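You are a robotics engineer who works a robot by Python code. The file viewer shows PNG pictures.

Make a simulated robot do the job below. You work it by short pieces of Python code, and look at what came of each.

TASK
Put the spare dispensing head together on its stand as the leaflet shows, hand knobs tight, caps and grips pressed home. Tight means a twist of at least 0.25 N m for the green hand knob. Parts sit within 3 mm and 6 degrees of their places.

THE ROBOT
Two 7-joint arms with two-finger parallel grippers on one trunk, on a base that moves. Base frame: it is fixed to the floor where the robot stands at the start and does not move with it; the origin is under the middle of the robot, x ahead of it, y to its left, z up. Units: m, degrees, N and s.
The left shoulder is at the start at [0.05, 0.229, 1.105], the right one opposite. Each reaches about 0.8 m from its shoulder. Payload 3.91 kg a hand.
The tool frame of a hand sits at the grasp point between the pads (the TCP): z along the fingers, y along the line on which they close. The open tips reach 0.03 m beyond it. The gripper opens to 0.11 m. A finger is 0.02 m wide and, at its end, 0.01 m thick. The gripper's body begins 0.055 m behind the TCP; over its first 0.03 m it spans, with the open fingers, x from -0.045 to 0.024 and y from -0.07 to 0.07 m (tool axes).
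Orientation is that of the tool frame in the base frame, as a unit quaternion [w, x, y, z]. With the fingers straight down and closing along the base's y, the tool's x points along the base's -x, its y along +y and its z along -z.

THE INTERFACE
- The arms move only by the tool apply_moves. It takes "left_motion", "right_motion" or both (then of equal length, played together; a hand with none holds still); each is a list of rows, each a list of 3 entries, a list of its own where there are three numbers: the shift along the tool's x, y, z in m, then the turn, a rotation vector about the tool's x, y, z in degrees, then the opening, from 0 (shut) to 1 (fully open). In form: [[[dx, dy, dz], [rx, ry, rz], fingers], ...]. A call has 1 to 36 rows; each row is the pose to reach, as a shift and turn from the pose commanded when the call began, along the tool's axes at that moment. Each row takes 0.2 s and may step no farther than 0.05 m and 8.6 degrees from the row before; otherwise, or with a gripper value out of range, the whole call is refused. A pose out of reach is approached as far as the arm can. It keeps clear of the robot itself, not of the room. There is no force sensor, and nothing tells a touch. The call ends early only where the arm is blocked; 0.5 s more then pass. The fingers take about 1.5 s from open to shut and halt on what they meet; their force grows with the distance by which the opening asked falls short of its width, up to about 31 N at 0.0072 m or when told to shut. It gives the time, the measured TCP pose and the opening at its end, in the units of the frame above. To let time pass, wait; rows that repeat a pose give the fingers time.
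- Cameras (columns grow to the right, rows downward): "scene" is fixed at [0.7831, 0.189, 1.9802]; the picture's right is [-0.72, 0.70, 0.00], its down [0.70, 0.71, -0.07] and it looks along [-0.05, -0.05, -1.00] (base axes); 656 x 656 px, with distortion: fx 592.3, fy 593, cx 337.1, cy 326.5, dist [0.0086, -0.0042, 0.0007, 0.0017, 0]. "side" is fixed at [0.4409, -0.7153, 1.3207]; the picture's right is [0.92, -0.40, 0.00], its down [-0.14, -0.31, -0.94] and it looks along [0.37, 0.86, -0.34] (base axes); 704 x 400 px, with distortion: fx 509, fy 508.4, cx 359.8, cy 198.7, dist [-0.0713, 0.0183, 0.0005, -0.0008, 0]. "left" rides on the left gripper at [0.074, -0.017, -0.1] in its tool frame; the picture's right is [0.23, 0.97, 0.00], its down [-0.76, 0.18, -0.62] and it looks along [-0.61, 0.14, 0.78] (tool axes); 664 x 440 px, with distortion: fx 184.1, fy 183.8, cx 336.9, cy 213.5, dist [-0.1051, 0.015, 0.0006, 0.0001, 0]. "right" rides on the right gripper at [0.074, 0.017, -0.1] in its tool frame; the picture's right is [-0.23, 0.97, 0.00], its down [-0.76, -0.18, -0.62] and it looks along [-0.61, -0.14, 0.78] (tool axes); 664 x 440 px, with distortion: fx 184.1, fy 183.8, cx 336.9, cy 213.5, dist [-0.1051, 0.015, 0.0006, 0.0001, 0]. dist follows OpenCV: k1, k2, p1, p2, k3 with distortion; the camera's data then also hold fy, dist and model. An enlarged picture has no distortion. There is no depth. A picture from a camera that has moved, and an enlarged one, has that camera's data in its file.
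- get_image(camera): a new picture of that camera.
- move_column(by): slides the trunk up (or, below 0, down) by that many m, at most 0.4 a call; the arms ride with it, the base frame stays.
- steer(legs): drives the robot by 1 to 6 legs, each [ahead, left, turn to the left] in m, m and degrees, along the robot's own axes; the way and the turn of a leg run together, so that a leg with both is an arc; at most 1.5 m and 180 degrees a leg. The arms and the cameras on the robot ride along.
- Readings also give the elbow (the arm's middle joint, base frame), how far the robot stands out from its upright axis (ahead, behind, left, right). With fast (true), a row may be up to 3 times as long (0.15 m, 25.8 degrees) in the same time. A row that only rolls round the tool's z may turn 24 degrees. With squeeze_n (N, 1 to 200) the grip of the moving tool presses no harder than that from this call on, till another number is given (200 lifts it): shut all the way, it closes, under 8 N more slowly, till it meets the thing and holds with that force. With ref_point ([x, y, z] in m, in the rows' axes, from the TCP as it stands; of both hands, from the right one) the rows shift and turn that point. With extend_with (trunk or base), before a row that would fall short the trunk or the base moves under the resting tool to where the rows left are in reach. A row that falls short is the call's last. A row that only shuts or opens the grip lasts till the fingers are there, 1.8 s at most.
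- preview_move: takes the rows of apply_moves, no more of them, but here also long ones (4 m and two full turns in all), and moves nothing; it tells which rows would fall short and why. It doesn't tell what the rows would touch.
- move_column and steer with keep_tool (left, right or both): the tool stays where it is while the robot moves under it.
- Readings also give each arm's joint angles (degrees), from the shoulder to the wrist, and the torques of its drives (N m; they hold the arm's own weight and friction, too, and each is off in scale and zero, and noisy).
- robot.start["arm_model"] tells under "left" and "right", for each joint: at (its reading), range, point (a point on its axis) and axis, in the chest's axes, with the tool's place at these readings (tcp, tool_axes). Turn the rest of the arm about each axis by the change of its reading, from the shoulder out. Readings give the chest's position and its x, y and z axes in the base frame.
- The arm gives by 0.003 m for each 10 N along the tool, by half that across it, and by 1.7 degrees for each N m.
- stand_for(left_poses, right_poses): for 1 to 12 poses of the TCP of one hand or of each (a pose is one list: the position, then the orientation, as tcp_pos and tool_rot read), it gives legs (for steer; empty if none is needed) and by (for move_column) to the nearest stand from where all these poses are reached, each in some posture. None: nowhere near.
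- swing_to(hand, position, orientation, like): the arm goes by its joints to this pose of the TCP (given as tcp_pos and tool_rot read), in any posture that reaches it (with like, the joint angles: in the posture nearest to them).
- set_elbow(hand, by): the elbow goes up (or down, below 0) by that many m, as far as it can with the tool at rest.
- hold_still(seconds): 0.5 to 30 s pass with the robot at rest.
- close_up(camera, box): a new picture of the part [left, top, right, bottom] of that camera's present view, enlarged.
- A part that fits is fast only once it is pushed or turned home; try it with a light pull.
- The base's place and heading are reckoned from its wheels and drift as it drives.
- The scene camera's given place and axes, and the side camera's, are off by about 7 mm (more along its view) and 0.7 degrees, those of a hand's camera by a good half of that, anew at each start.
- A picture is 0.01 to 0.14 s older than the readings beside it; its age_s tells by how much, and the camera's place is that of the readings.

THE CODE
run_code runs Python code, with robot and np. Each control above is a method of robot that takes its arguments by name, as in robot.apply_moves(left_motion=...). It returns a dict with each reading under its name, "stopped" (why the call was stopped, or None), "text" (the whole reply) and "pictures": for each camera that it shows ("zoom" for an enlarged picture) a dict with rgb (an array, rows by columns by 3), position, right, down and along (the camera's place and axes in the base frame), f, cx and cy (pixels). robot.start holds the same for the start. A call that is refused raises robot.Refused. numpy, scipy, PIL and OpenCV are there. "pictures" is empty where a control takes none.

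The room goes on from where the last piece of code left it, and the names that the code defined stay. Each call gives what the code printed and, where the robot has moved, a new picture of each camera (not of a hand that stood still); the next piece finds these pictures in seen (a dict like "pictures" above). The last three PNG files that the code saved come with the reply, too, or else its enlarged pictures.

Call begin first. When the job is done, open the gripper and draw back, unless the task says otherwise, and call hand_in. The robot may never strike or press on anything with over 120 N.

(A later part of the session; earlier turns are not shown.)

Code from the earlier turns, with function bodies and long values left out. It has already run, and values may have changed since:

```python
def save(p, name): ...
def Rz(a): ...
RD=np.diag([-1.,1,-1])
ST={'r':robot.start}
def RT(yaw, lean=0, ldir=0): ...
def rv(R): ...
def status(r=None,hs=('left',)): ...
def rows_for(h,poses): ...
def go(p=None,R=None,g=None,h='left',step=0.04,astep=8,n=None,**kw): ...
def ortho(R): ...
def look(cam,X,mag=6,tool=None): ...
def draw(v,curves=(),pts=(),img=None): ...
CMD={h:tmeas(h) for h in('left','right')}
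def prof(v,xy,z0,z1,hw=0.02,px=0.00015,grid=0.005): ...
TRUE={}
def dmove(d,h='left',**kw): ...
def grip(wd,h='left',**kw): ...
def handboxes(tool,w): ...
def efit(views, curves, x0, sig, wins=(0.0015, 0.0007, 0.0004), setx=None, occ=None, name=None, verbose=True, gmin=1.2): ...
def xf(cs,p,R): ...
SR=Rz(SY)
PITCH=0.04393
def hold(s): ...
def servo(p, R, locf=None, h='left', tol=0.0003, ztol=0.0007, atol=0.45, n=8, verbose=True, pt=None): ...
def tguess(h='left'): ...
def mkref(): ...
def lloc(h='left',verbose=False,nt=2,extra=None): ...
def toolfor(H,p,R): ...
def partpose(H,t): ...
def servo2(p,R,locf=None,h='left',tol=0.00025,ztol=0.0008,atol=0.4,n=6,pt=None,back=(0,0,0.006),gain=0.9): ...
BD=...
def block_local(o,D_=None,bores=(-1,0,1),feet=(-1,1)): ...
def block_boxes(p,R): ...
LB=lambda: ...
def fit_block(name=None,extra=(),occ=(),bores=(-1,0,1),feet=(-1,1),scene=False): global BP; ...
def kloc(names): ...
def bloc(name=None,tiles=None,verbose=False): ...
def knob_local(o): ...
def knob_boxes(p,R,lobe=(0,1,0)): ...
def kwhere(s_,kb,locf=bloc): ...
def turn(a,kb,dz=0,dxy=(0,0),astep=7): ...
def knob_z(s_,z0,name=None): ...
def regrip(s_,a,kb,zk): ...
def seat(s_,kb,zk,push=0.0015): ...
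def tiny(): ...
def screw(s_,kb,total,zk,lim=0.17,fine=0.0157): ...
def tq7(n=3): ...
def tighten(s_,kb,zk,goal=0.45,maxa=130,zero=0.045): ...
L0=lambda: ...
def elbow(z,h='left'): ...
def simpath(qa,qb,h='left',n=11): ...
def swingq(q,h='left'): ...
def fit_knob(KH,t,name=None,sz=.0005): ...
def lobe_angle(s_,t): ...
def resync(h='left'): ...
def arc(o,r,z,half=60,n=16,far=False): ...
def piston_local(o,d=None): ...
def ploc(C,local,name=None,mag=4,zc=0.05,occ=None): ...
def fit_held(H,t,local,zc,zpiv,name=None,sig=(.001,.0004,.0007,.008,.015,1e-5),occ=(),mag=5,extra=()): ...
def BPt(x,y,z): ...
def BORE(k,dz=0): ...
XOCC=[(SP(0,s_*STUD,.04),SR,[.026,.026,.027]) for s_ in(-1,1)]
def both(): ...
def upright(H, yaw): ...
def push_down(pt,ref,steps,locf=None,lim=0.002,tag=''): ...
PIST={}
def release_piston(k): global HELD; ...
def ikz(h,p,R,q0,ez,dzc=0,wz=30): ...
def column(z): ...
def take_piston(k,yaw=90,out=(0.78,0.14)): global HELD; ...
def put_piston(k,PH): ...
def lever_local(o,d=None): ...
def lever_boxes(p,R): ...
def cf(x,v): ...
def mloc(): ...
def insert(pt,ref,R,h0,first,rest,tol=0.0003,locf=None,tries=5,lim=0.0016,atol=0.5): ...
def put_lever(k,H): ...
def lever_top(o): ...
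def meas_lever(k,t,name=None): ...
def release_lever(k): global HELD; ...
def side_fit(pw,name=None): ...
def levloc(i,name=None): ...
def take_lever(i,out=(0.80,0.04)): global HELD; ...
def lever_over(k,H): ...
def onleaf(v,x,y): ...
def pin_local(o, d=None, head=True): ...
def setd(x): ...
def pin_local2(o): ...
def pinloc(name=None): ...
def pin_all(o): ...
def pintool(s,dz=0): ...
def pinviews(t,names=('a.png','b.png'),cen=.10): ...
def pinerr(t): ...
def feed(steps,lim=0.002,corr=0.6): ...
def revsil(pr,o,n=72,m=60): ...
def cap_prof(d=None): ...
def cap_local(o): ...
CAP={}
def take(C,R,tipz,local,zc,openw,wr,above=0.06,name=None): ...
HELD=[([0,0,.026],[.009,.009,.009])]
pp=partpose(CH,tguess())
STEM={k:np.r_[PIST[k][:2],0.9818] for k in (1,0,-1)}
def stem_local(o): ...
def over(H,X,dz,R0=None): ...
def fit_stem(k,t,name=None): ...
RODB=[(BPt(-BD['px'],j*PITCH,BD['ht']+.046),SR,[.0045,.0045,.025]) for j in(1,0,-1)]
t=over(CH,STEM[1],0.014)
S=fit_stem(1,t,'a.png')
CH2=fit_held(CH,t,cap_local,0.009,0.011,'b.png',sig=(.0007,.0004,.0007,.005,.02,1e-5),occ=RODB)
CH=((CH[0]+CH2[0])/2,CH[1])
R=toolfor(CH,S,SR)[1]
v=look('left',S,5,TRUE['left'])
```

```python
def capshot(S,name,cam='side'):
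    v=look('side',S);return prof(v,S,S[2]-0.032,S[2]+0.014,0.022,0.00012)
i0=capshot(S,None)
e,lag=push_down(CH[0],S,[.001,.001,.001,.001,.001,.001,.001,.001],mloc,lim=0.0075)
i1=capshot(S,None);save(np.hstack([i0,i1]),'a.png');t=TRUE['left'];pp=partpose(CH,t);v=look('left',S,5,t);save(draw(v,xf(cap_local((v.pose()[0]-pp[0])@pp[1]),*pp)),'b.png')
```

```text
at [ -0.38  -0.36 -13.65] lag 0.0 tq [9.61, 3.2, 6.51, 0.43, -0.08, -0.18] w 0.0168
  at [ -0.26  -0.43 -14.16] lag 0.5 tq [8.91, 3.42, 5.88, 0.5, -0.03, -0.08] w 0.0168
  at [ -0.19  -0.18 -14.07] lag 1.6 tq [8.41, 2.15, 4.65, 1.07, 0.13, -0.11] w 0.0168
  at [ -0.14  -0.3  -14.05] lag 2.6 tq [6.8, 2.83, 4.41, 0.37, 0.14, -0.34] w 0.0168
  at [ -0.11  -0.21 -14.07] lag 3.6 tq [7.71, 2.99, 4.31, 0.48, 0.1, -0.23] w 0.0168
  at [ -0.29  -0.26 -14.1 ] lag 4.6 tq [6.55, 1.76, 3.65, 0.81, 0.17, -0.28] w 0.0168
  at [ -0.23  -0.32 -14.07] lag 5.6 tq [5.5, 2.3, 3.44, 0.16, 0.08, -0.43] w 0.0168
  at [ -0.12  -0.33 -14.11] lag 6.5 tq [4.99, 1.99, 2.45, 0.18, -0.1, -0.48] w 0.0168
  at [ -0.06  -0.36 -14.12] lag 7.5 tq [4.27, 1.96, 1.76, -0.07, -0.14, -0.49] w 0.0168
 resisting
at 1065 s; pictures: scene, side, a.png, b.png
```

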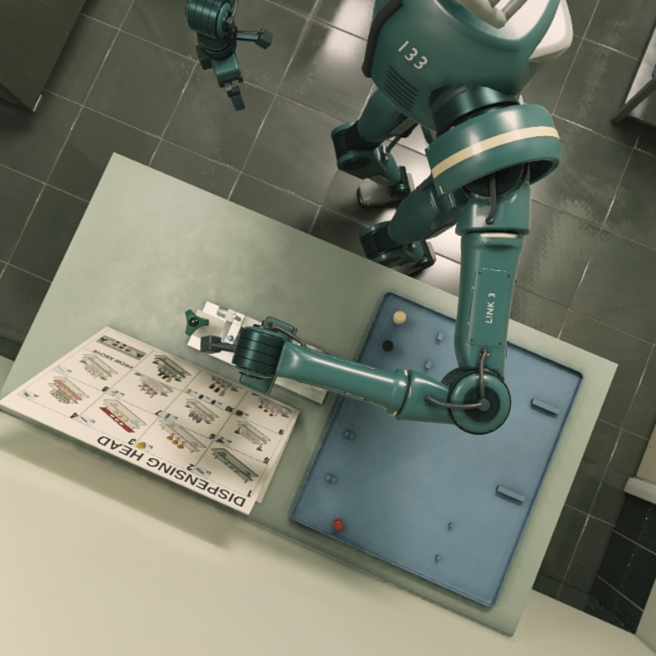

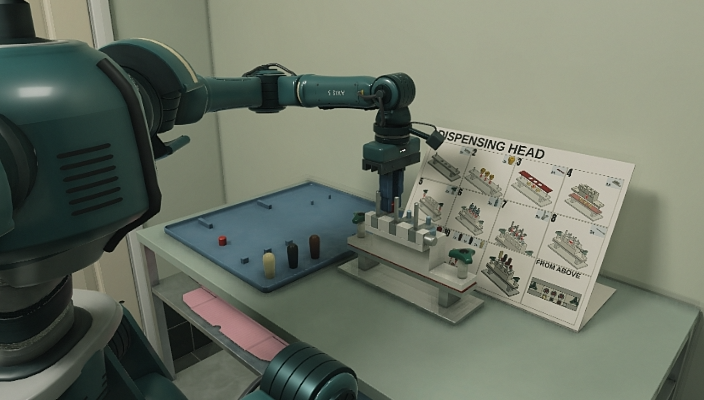

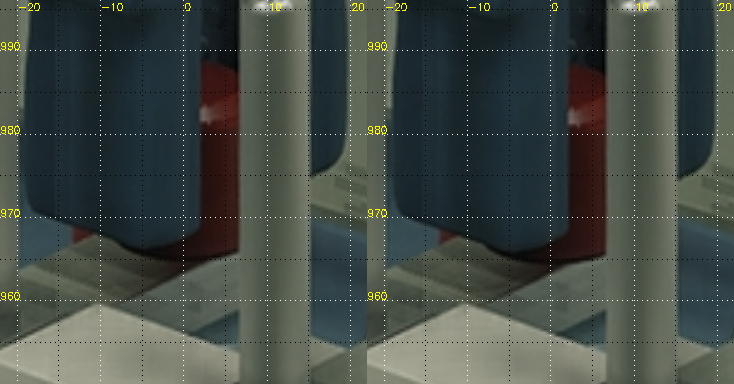

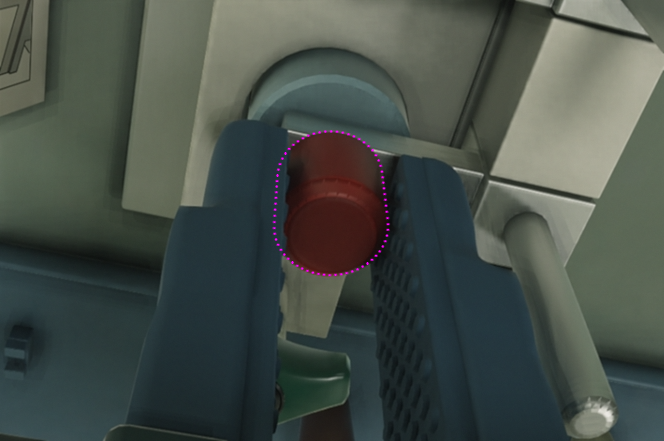

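```python
def pull_up(pt,ref,steps,locf=None,lim=0.002):
    locf=locf or mloc;ims=[]
    for dz in steps:
        dmove([0,0,dz],check=False,step=0.0025);t=locf();X=t[0]+t[1]@pt;c=CMD['left'][0]+CMD['left'][1]@pt
        print(' at',np.round((X-ref)@SR*1e3,2),'true-cmd %.1f'%((X-c)[2]*1e3),'tq',ST['r']['left_joint torques'][:6],'w',ST['r']['left_gripper_width'])
    return t
def two(S,t):
    v=look('side',S+[-0.015,0,0.003]);a=v.img[20:380,170:530];v=look('left',S+[0,0,-.015],6,t);return np.hstack([a,v.img[40:400,100:564]])
t=pull_up(CH[0],S,[.004,.003]);A=two(S,t)
t=pull_up(CH[0],S,[.001,.001,.001]);B=two(S,t);save(np.vstack([A,B]),'a.png')
```

```text
at [  0.01  -0.29 -14.07] true-cmd 2.9 tq [7.6, 2.56, 4.02, 0.6, 0.01, -0.12] w 0.0168
 at [  0.13  -0.22 -13.68] true-cmd 0.2 tq [8.72, 3.11, 5.15, 0.81, -0.02, -0.14] w 0.0168
 at [  0.19  -0.07 -13.42] true-cmd -0.5 tq [9.48, 3.6, 5.66, 0.35, 0.12, -0.05] w 0.0168
 at [  0.03  -0.11 -13.4 ] true-cmd -1.5 tq [9.55, 2.51, 6.12, 1.22, 0.17, -0.05] w 0.0168
 at [ -0.03  -0.01 -13.36] true-cmd -2.4 tq [10.65, 3.43, 7.06, 0.48, 0.23, 0.12] w 0.0168
at 1067 s; pictures: scene, side, a.png
```

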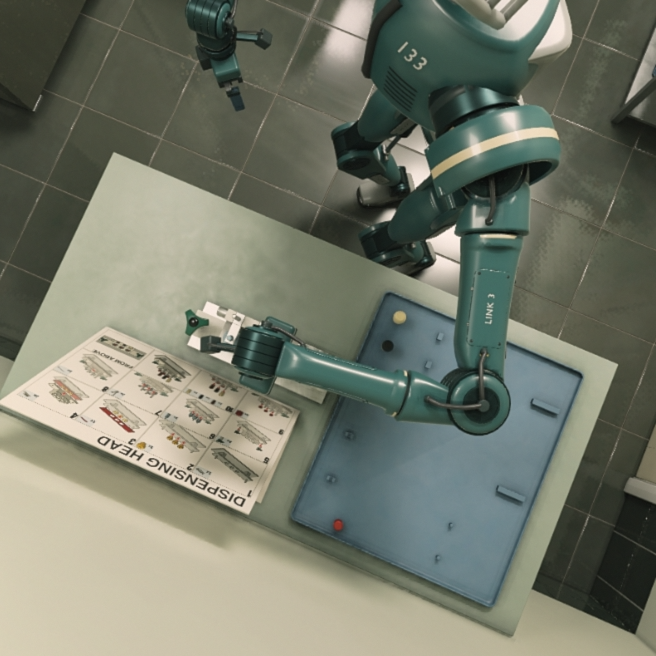

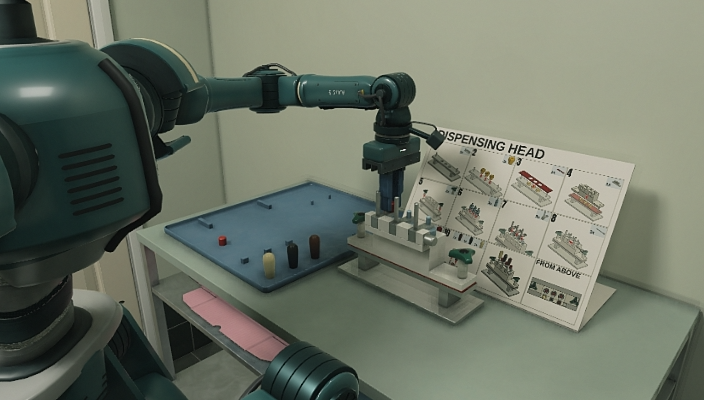

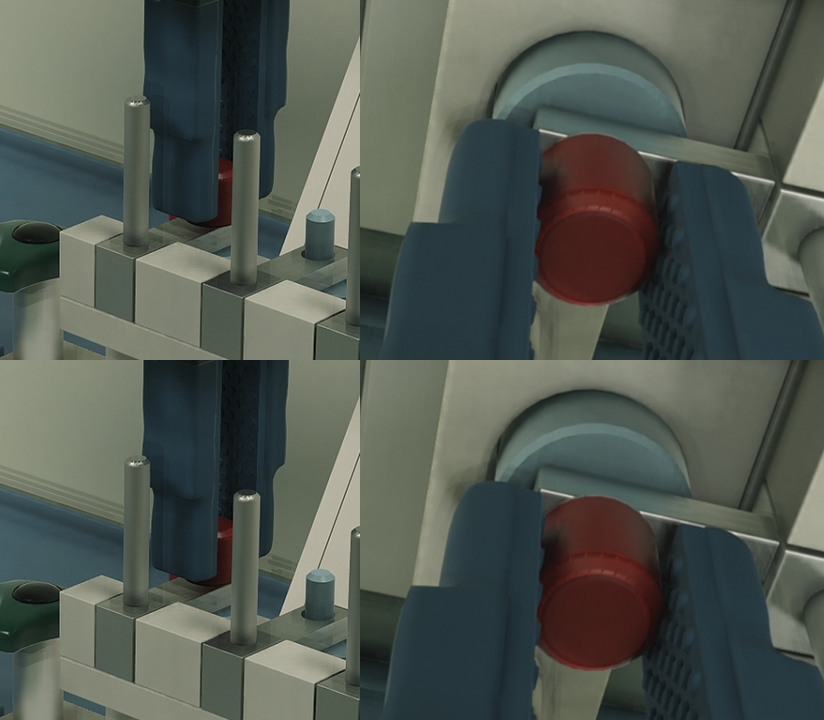

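```python
t=pull_up(CH[0],S,[-.003,-.002,.0012])
def let_go(w,up=0.05):
    global HELD
    grip(w);HELD=[];dmove([0,0,0.02],step=0.005);dmove([0,0,up-0.02],step=0.01)
let_go(0.022,0.085);status();t=mloc()
CAPON={}
def meas_cap(k,t,name=None):
    C=STEM[k]+[0,0,-0.0141];vs=[look('left',C+[0,0,.009],6,t),look('side',C+[0,0,.009])];L={id(v):cap_local(v.pose()[0]-C) for v in vs};B=handboxes(t,ST['r']['left_gripper_width'])+RODB
    x=efit(vs,lambda x,v:[l+C+x for l in L[id(v)]],np.zeros(3),[.001,.001,.001],wins=(.001,.0005,.0004),occ=lambda x,v:B,name=name);CAPON[k]=C+x;print('cap',k,np.round((C+x-BORE(k,0))@SR*1e3,2))
meas_cap(1,t,'a.png');XOCC.append((CAPON[1]+[0,0,.009],SR,[.009,.009,.009]))
go([0.84,-0.05,1.09]);go([0.92,0.0,1.02],RT(45));RC=RT(0,10,0);go([0.98,-0.019,0.96],RC);status()
G=CAP['cap0']+[0,0,0.006]-RC@[0,0,.03]
print(robot.preview_move(left_motion=rows_for('left',[(G+[0,0,.06],RC,.3),(G,RC,.3)]))['text'])
```

```text
at [ -0.    -0.07 -13.4 ] true-cmd 0.5 tq [8.52, 2.69, 5.73, 0.69, 0.06, -0.16] w 0.0168
 at [ -0.02  -0.04 -13.42] true-cmd 2.5 tq [6.88, 2.48, 4.25, 0.32, 0.02, -0.32] w 0.0168
 at [ -0.05  -0.1  -13.42] true-cmd 1.3 tq [8.83, 2.6, 5.03, 0.48, 0.11, -0.08] w 0.0168
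left t 1071.9 p [ 0.8144 -0.2427  1.0869] err mm [-1.2 -1.3 -0.3] deg [ 0.01 -0.01  0.14] w 0.0219 
   q [78.6, 70.0, -62.3, 103.9, -89.7, 107.6, -5.9] tq [10.61, 2.06, 6.25, -0.06, -0.01, 0.05, 0.11] chz 1.202 elb [0.76 0.04 1.19]
efit n 117 inl 0.79 x [0.01 0.25 0.61] sd [0.02 0.03 0.04]
cap 1 [-0.51 -0.18 20.63]
left t 1076.6 p [ 0.9801 -0.0209  0.9581] err mm [ 0.1 -1.9 -1.9] deg [ 0.27  0.01 -0.38] w 0.0219 
   q [61.5, 93.2, -73.7, 81.6, -93.3, 70.5, -140.1] tq [5.41, 7.31, 5.88, -0.76, -0.1, -0.26, 0.1] chz 1.202 elb [0.71 0.15 1.21]
every row is in reach
at 1077 s; pictures: scene, left, side, a.png
```

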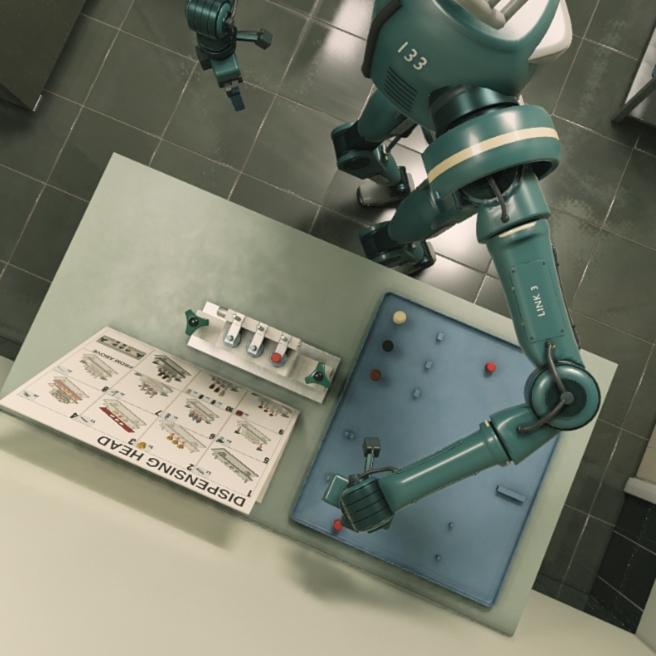

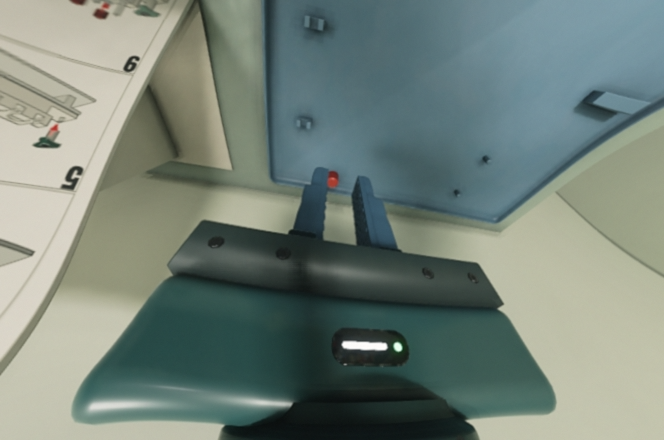

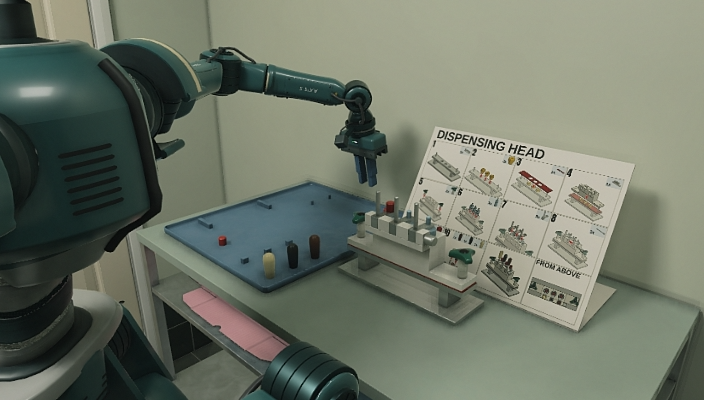

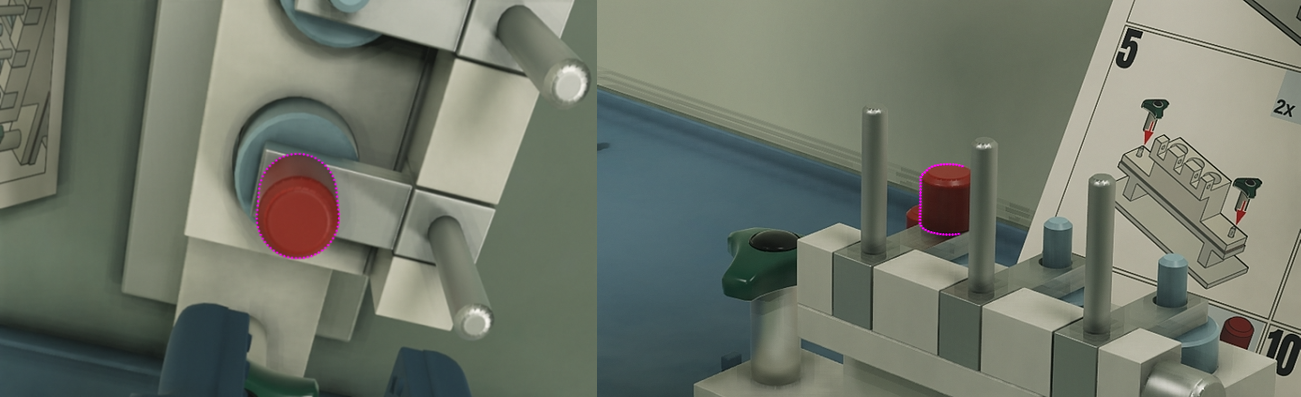

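```python
CH=take(CAP['cap0'],RC,0.0065,cap_local,0.009,0.030,(0.015,0.019),name='a.png');HELD=[([0,0,.027],[.0095,.009,.0095])]
status();pp=partpose(CH,tguess());v=look('left',pp[0],5,tguess());save(draw(v,xf(cap_local((v.pose()[0]-pp[0])@pp[1]),*pp)),'b.png');print(rv(toolfor(CH,S,SR)[1]@RT(90).T))
```

```text
left t 1078.1 p [ 1.0525 -0.0211  0.9213] err mm [ 0.2 -2.1 -0.3] deg [ 0.27  0.01 -0.38] w 0.0295 
   q [63.7, 77.1, -75.5, 51.7, -91.9, 68.7, -155.4] tq [8.91, 6.98, 4.72, 0.02, -0.2, -0.23, 0.16] chz 1.2057 elb [0.74 0.08 1.17]
{'n': 72, 'inl': 0.9166666666666666, 'sd': array([0.0002, 0.0001, 0.0002, 0.0012, 0.0013, 0.0013])}
 servo 0.69 1.03 0.61 1.11 -> left [ 0.07  1.1  -0.48] [-0.23 -0.11 -0.1 ]
 servo 0.49/0.40 0.71/0.42 0.52/0.34 0.30/0.23 -> left [-0.1   0.28 -0.24] [ 0.13 -0.07 -0.18]
{'n': 72, 'inl': 0.8888888888888888, 'sd': array([0.0001, 0.    , 0.0002, 0.0012, 0.0013, 0.0013])}
w 0.0168
[0.0012 0.0001 0.0367] [ 122.2345 -121.8309  -10.4792]
left t 1089.7 p [ 1.0518 -0.0172  0.9389] err mm [-0.6  3.1  3.8] deg [-0.1  -0.06 -0.04] w 0.0168 
   q [64.1, 78.7, -73.3, 53.5, -93.0, 71.0, -154.8] tq [8.04, 6.15, 4.98, -0.35, -0.08, -0.24, 0.11] chz 1.2057 elb [0.74 0.08 1.18]
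[ 9.933  -0.0578  0.869 ]
at 1090 s; pictures: scene, left, side, a.png, b.png
```

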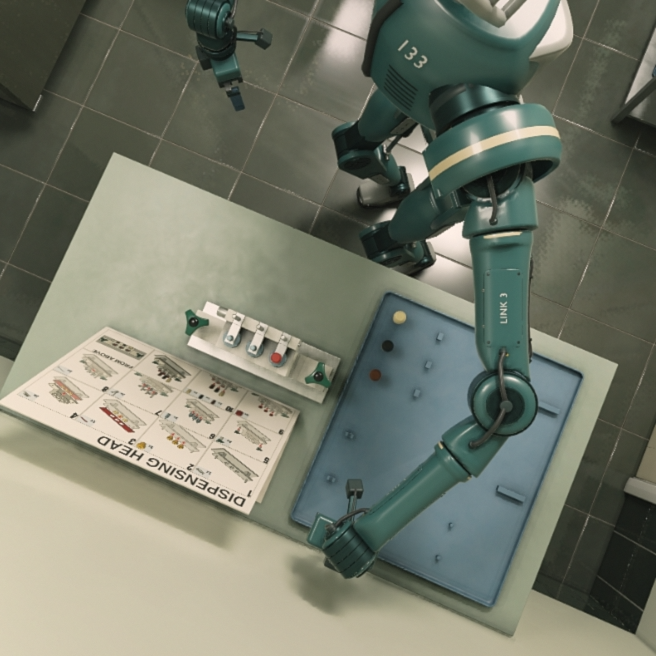

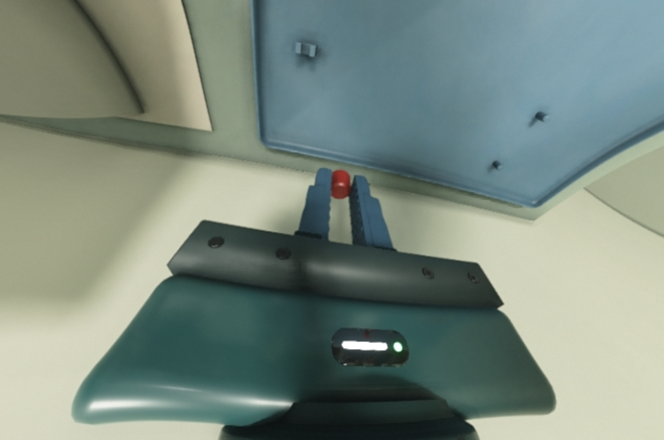

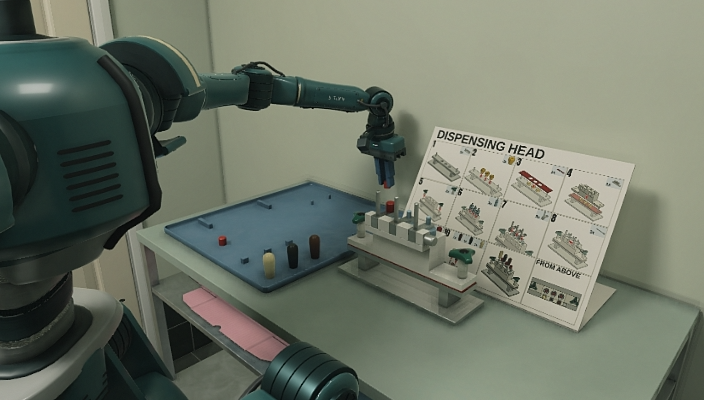

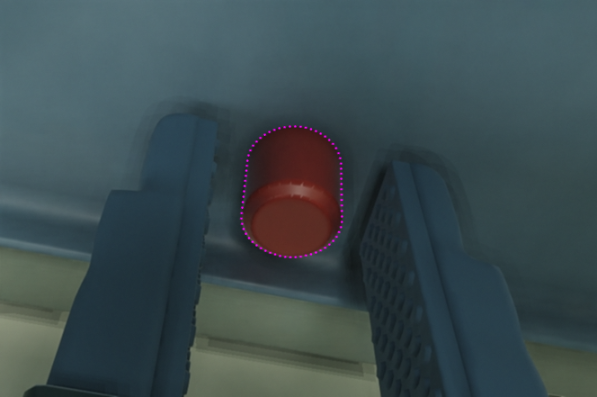

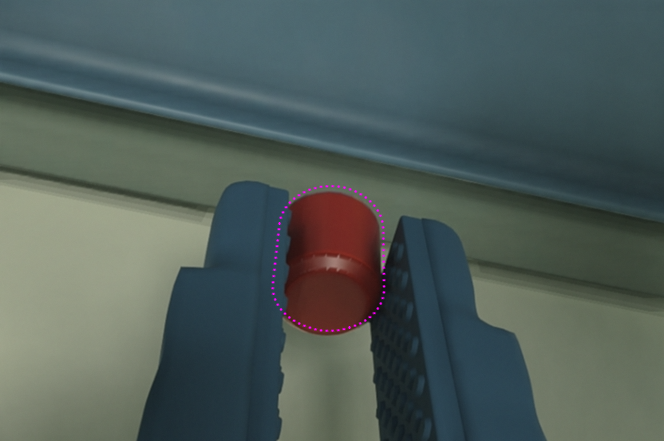

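```python
go([0.98,-0.01,1.0]);RCs=toolfor(CH,S,SR)[1];go([0.86,-0.02,1.09],RCs);go([0.817,-0.10,1.09]);elbow(1.22)
t=over(CH,STEM[-1],0.024);S=fit_stem(-1,t,'a.png');print(S)
CH2=fit_held(CH,t,cap_local,0.009,0.011,'b.png',sig=(.001,.0004,.001,.005,.04,1e-5),occ=RODB);print(np.round(rv(SR.T@partpose(CH2,t)[1]),2),CH2[0],CH[0])
```

```text
servo 0.93 -> left [-0.89 -0.26  0.17] [-0.23  0.19  0.26]
left t 1100.0 p [ 0.8176 -0.3354  1.0426] err mm [ 0.3 -0.   0.5] deg [ 0.35 -0.22 -0.29] w 0.0168 
   q [94.8, 50.0, -92.4, 85.2, -88.1, 101.6, -4.2] tq [13.72, -0.32, 6.21, -0.35, -0.1, 0.05, 0.07] chz 1.204 elb [ 0.77 -0.07  1.22]
efit n 64 inl 0.83 x [-0.02  0.07  0.18] sd [0.02 0.03 0.05]
[ 0.8171 -0.3302  0.982 ]
efit n 58 inl 0.76 x [-1.29  0.01  1.12  1.1  13.98 -0.  ] sd [0.05 0.06 0.06 4.72 7.27 0.01]
[-0.48 -0.27 -0.26] [0.0001 0.0001 0.0378] [0.0012 0.0001 0.0367]
at 1100 s; pictures: scene, left, side, a.png, b.png
```

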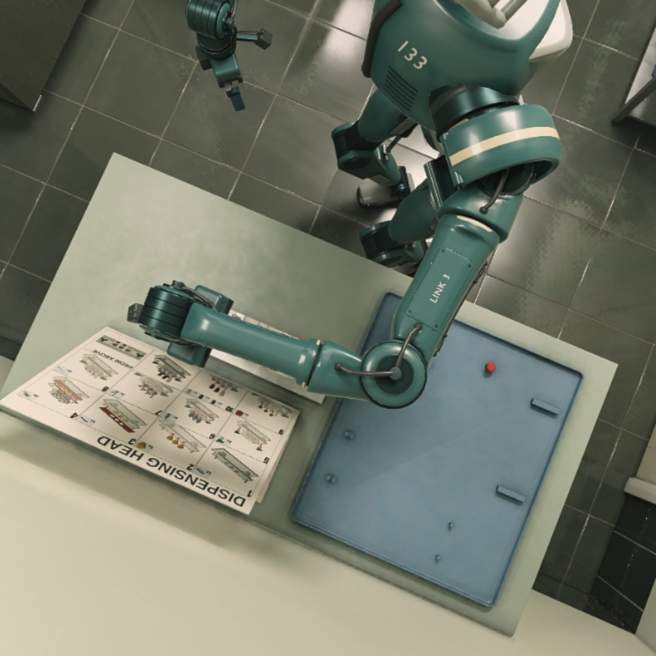

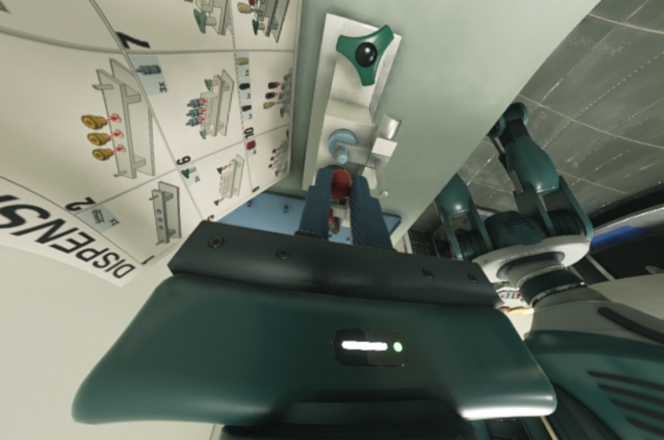

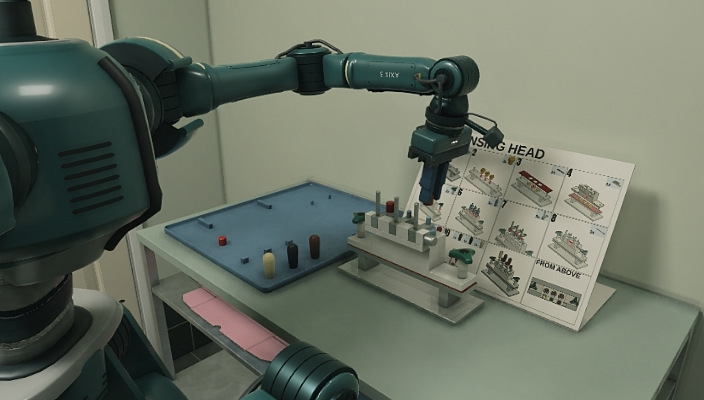

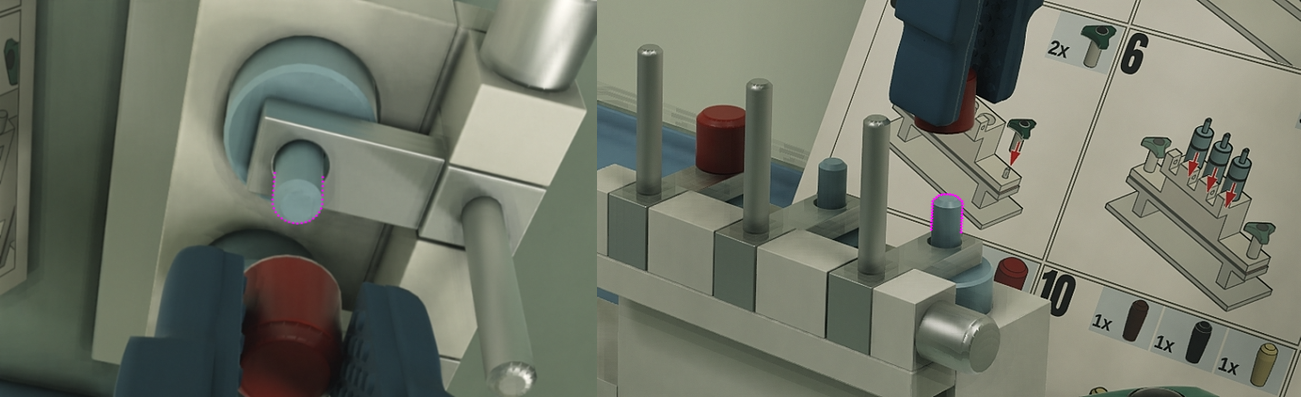

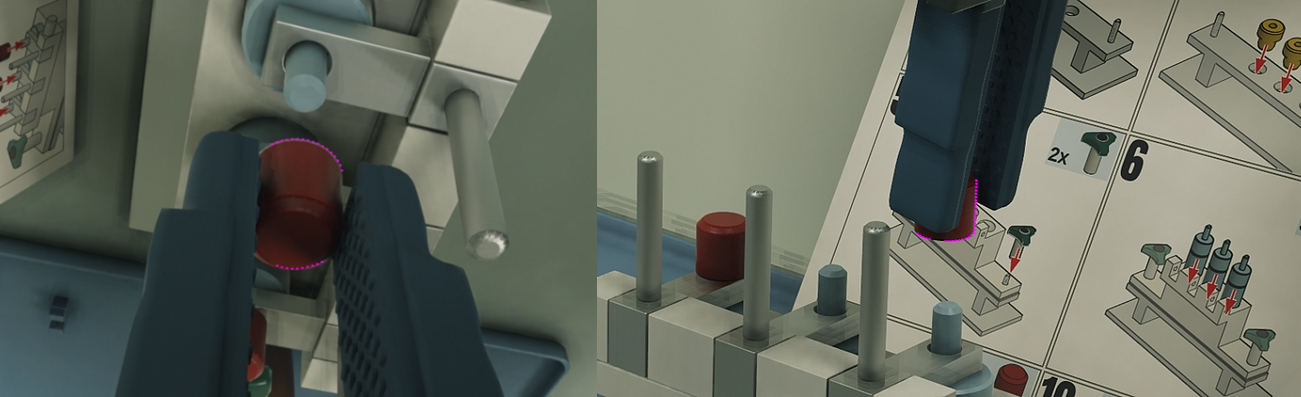

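```python
CH=(CH2[0],ortho(CH[1]+CH2[1]));STEM[-1]=S
def put_cap(S,H):
    R=toolfor(H,S,SR)[1];go(*toolfor(H,S+[0,0,0.005],SR),step=0.006)
    e,lag=insert(H[0],S,R,0.002,[.002,.002,.002],[.003,.003,.002,.0015],tol=0.0004)
    assert e[2]<-0.012,e
    print('press');e,lag=push_down(H[0],S,[.002,.002,.002,.001,.001],mloc,lim=0.0075);hold(0.5)
    print('pull');t=pull_up(H[0],S,[.004,.0035,.001,.001,.001]);return t
t=put_cap(S,CH);save(two(S,t),'a.png')
```

```text
servo 0.59 0.54 0.46 0.58 0.42 0.42 0.46 0.60 0.25 -> left [ 0.25 -0.06  0.27] [-0.17  0.02  0.18]
  at [-0.26  0.05  1.74] lag 0.0 tq [13.85, -0.44, 6.3, 0.09, -0.07, 0.14] w 0.0168
  at [-0.29 -0.12 -0.31] lag -0.1 tq [13.68, -0.06, 6.15, -0.06, -0.12, 0.09] w 0.0168
  at [-0.25 -0.11 -2.48] lag -0.2 tq [13.65, -0.04, 6.15, 0.01, -0.12, 0.06] w 0.0168
  at [-0.26 -0.13 -3.9 ] lag 0.4 tq [13.55, -0.39, 6.0, -0.1, -0.11, 0.06] w 0.0168
  at [-0.27 -0.14 -3.9 ] lag 0.0 tq [13.55, -0.39, 6.0, -0.1, -0.11, 0.06] w 0.0168
  at [-0.38 -0.13 -7.74] lag -0.8 tq [13.68, 0.13, 6.21, 0.07, -0.11, 0.06] w 0.0168
  at [ -0.36  -0.09 -10.13] lag -0.2 tq [13.65, -0.11, 6.15, 0.04, -0.12, 0.03] w 0.0168
  at [ -0.3   -0.09 -12.38] lag -0.5 tq [13.61, 0.03, 6.1, 0.04, -0.1, 0.08] w 0.0168
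  at [ -0.31  -0.13 -14.07] lag -0.7 tq [13.35, -0.07, 5.67, -0.22, -0.07, 0.13] w 0.0168
press
  at [ -0.33  -0.14 -14.05] lag 0.0 tq [13.35, -0.07, 5.67, -0.22, -0.07, 0.13] w 0.0168
  at [ -0.4   -0.33 -13.44] lag 2.6 tq [11.09, -0.07, 4.74, -0.46, -0.2, -0.11] w 0.0168
  at [ -0.23  -0.37 -13.47] lag 4.6 tq [9.6, 0.28, 3.73, -0.19, -0.2, -0.51] w 0.0168
  at [ -0.33  -0.38 -13.5 ] lag 6.6 tq [7.5, -0.61, 2.64, 0.29, -0.16, -0.91] w 0.0168
  at [ -0.38  -0.41 -13.53] lag 7.5 tq [6.95, -1.01, 2.14, 0.23, -0.07, -1.13] w 0.0168
 resisting
pull
 at [ -0.4   -0.41 -13.48] true-cmd 4.4 tq [11.16, 0.39, 4.27, 0.19, -0.01, -0.37] w 0.0168
 at [ -0.57  -0.41 -13.39] true-cmd 1.0 tq [12.51, 0.35, 5.62, -0.15, -0.14, -0.13] w 0.0168
 at [ -0.19  -0.26 -13.38] true-cmd -0.0 tq [14.04, 0.59, 6.04, -0.22, -0.21, 0.31] w 0.0168
 at [ -0.23   0.05 -13.09] true-cmd -0.7 tq [14.87, 0.61, 6.49, -0.22, -0.27, 0.24] w 0.0168
 at [ -0.39   0.06 -12.11] true-cmd -0.8 tq [15.27, 0.31, 6.8, -0.14, -0.2, 0.32] w 0.0168
at 1113 s; pictures: scene, left, side, a.png
```

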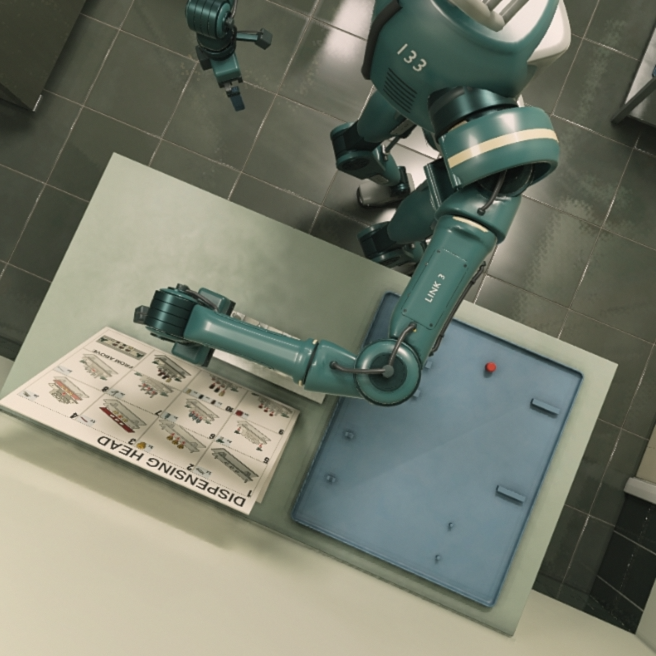

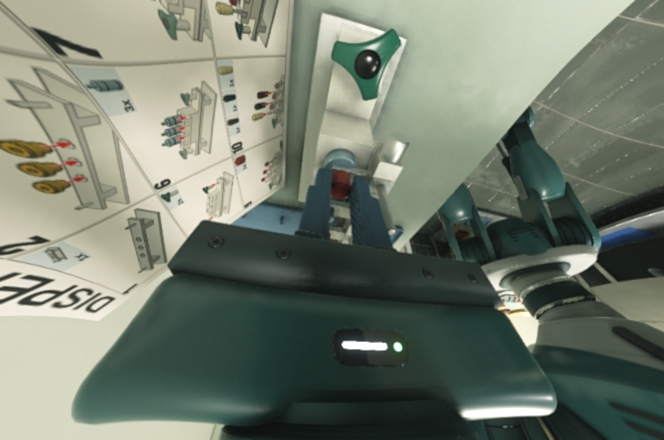

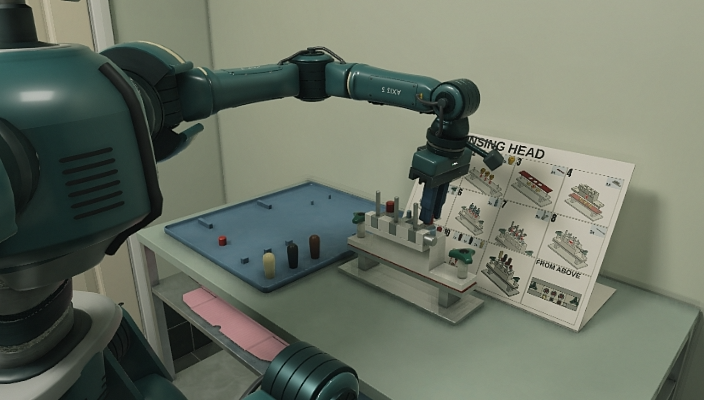

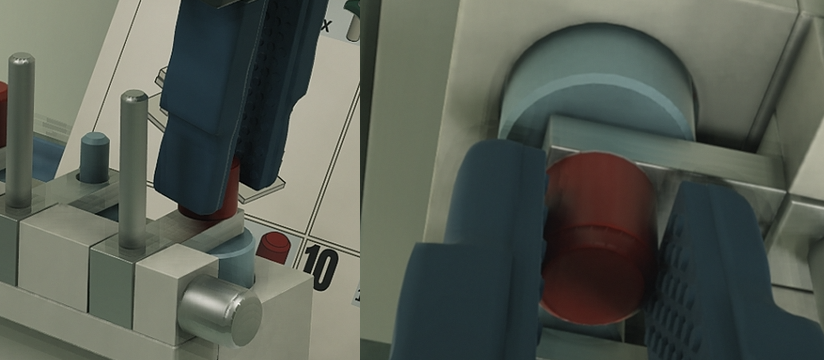

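```python
def shot(S):
    v=look('side',S+[-0.01,0,-0.005]);return prof(v,S,S[2]-0.04,S[2]+0.012,0.03,0.00012)
A=shot(S);t=pull_up(CH[0],S,[-.002,-.002,-.001]);B=shot(S)
save(np.hstack([A,B,np.clip(128+3*(A.astype(int)-B),0,255).astype(np.uint8)]),'a.png')
```

```text
at [ -0.37   0.06 -13.13] true-cmd 0.2 tq [13.91, -0.19, 6.61, -0.44, -0.1, 0.14] w 0.0168
 at [ -0.4    0.04 -13.44] true-cmd 1.9 tq [11.65, -0.52, 5.07, -0.56, -0.19, -0.14] w 0.0168
 at [ -0.44  -0.02 -13.44] true-cmd 2.9 tq [12.2, -0.42, 5.06, -0.26, -0.11, -0.11] w 0.0168
at 1115 s; pictures: scene, side, a.png
```

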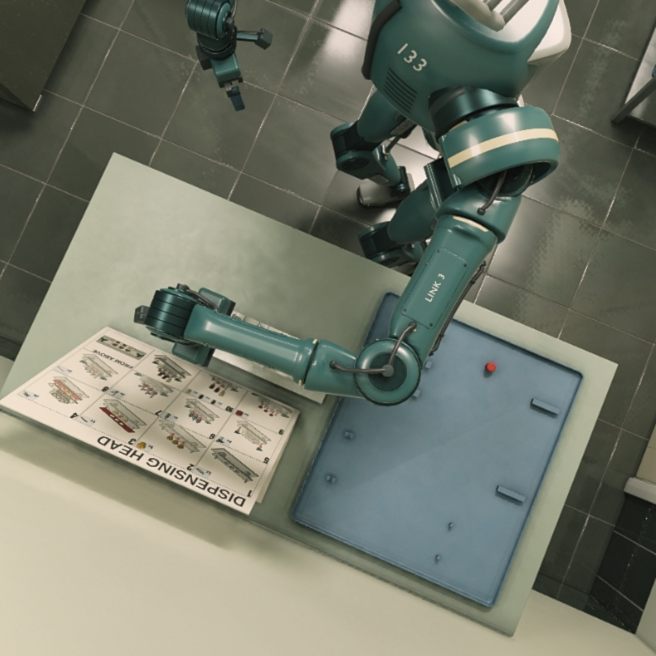

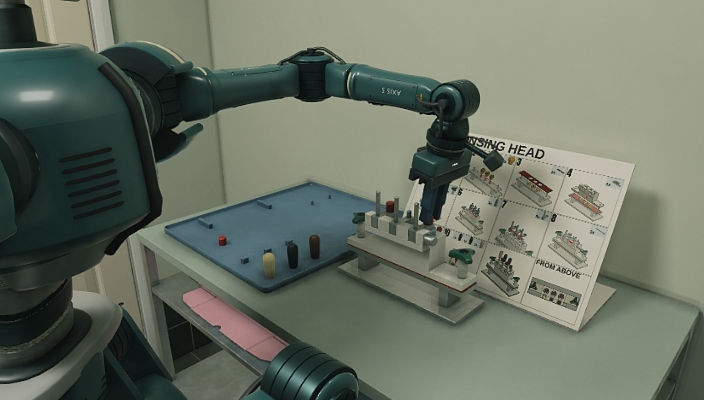

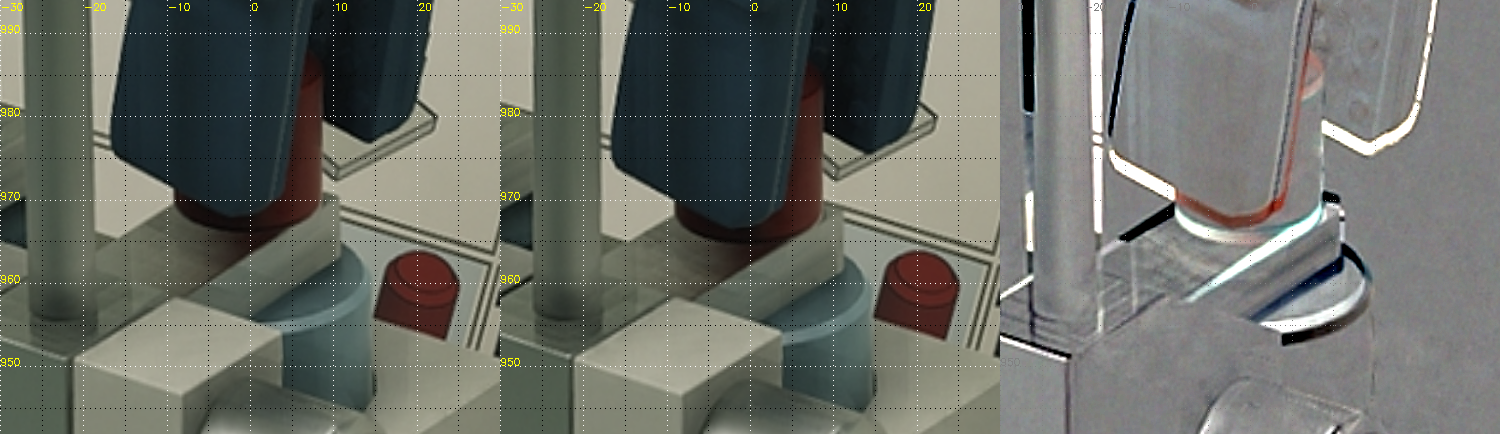

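```python
dmove([0,0,0.0018],check=False);let_go(0.022,0.085);t=mloc();meas_cap(-1,t,'a.png');XOCC.append((CAPON[-1]+[0,0,.009],SR,[.009,.009,.009]))
go([0.81,-0.05,1.09],RT(90));column(1.28);go([0.79,0.05,1.02],RT(150));status()
G=CAP['cap2']+[0,0,0.035]
print(robot.preview_move(left_motion=rows_for('left',[(np.array([.74,.1,.95]),RT(150),.3),(G+[0,0,.06],RT(150),.3),(G,RT(150),.3)]))['text'])
```

```text
efit n 144 inl 0.84 x [0.23 0.6  0.76] sd [0.02 0.02 0.03]
cap -1 [ 0.53  0.09 20.83]
left t 1124.2 p [0.7885 0.0495 1.0199] err mm [-1.5 -0.5 -0.1] deg [ 0.1  -0.05  0.05] w 0.0219 
   q [101.9, 126.1, -109.8, 118.0, -101.1, 84.5, 14.0] tq [-1.13, -1.89, 5.88, 1.32, -0.1, 0.03, 0.09] chz 1.2839 elb [0.56 0.24 1.24]
every row is in reach
at 1124 s; pictures: scene, right, left, side, a.png
```

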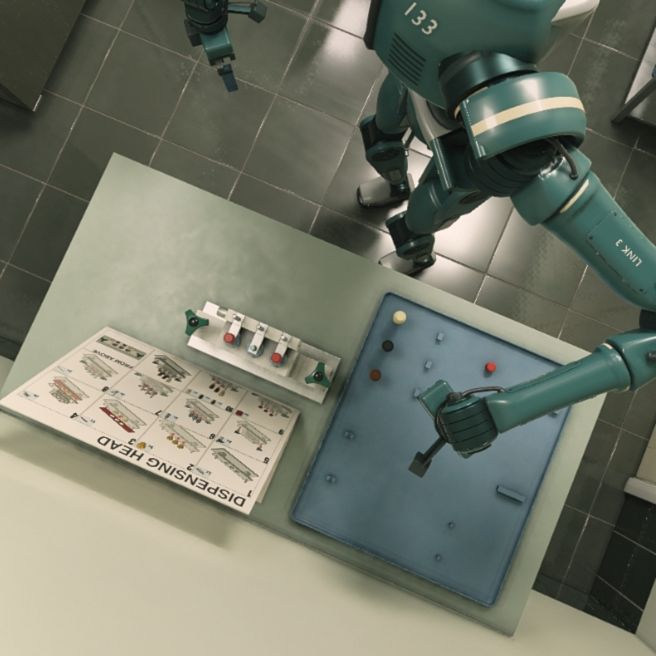

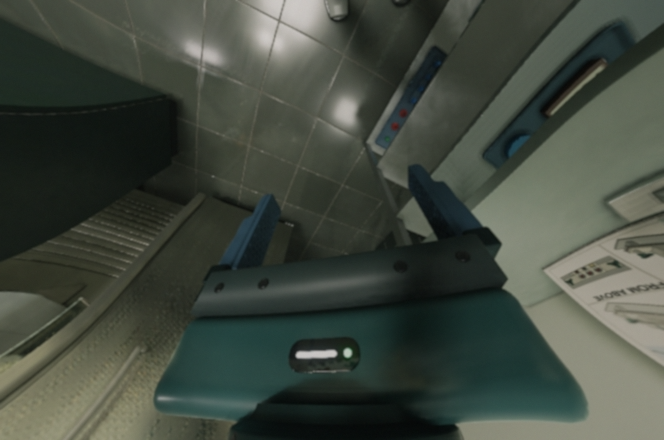

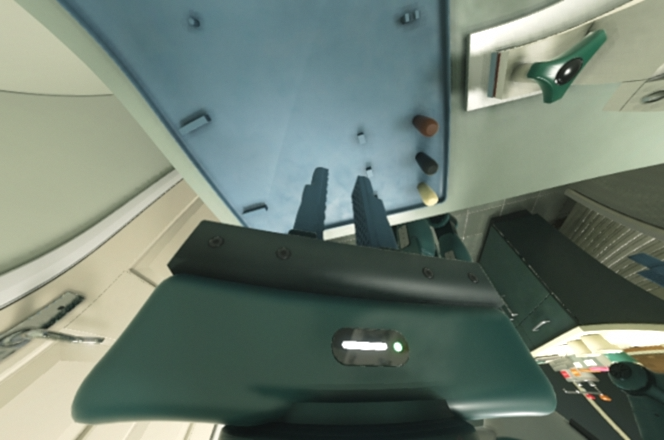

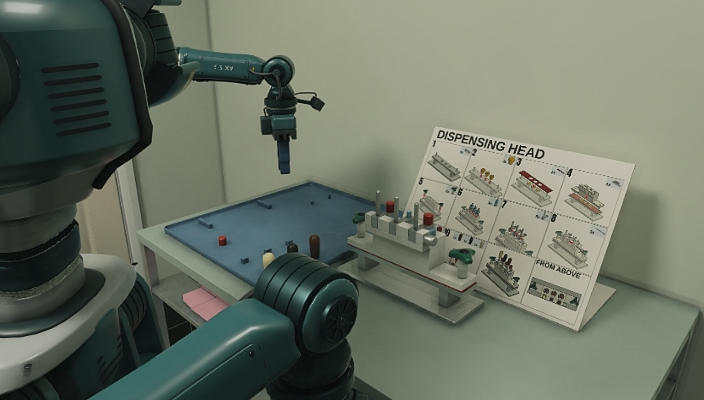

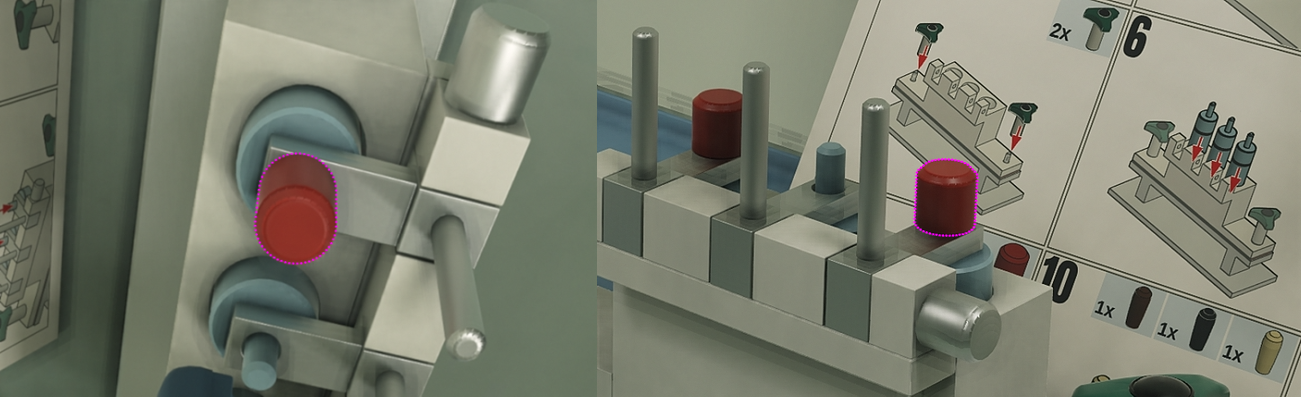

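```python
go([0.78,0.06,0.95]);elbow(1.38);status();go([0.70,0.11,0.93]);status()
CH=take(CAP['cap2'],RT(150),0.005,cap_local,0.009,0.030,(0.015,0.019),above=0.05,name='a.png');HELD=[([0,0,.026],[.009,.009,.009])]
status();pp=partpose(CH,tguess());v=look('left',pp[0],5,tguess());save(draw(v,xf(cap_local((v.pose()[0]-pp[0])@pp[1]),*pp)),'b.png')
```

```text
left t 1127.2 p [0.7795 0.0595 0.9506] err mm [-0.5 -0.5  0.6] deg [ 0.05 -0.15 -0.07] w 0.0219 
   q [34.5, 115.7, -86.6, 114.8, -87.6, 37.6, 18.9] tq [1.72, 9.58, 3.44, -0.77, -0.03, -0.1, 0.08] chz 1.2812 elb [0.64 0.18 1.38]
left t 1128.3 p [0.6988 0.1105 0.9295] err mm [-1.2  0.5 -0.5] deg [ 0.15 -0.2   0.16] w 0.0219 
   q [30.5, 121.0, -101.7, 123.0, -103.4, 20.9, 28.0] tq [-0.49, 9.06, 2.05, 0.08, -0.01, 0.04, 0.06] chz 1.2812 elb [0.63 0.19 1.4 ]
left t 1129.3 p [0.6631 0.1295 0.9127] err mm [-0.9 -0.   1.9] deg [ 0.15 -0.2   0.16] w 0.0298 
   q [36.2, 120.8, -113.8, 123.7, -119.2, 17.2, 38.1] tq [-2.01, 9.04, 1.78, 0.43, 0.02, 0.02, 0.08] chz 1.2812 elb [0.61 0.19 1.39]
{'n': 72, 'inl': 0.9305555555555556, 'sd': array([0.0001, 0.0001, 0.0002, 0.0012, 0.0013, 0.0013])}
 servo 0.39 -> left [-0.22  0.32  0.33] [-0.15  0.21 -0.16]
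 servo 1.22/0.11 0.55/0.25 0.72/0.29 0.16/0.25 -> left [ 0.06 -0.15  0.13] [-0.15  0.2  -0.05]
{'n': 72, 'inl': 0.9583333333333334, 'sd': array([0.0001, 0.    , 0.0002, 0.0012, 0.0013, 0.0013])}
w 0.017
[0.     0.0001 0.0349] [ 127.2685 -127.1636    0.3572]
left t 1139.3 p [0.6633 0.1299 0.9357] err mm [ 0.3 -0.2  0.8] deg [0.19 0.09 0.26] w 0.017 
   q [29.7, 124.6, -108.1, 126.2, -110.6, 15.6, 31.1] tq [-1.13, 8.79, 0.95, 0.1, -0.12, -0.16, 0.14] chz 1.2812 elb [0.61 0.18 1.42]
at 1139 s; pictures: scene, left, side, a.png, b.png
```

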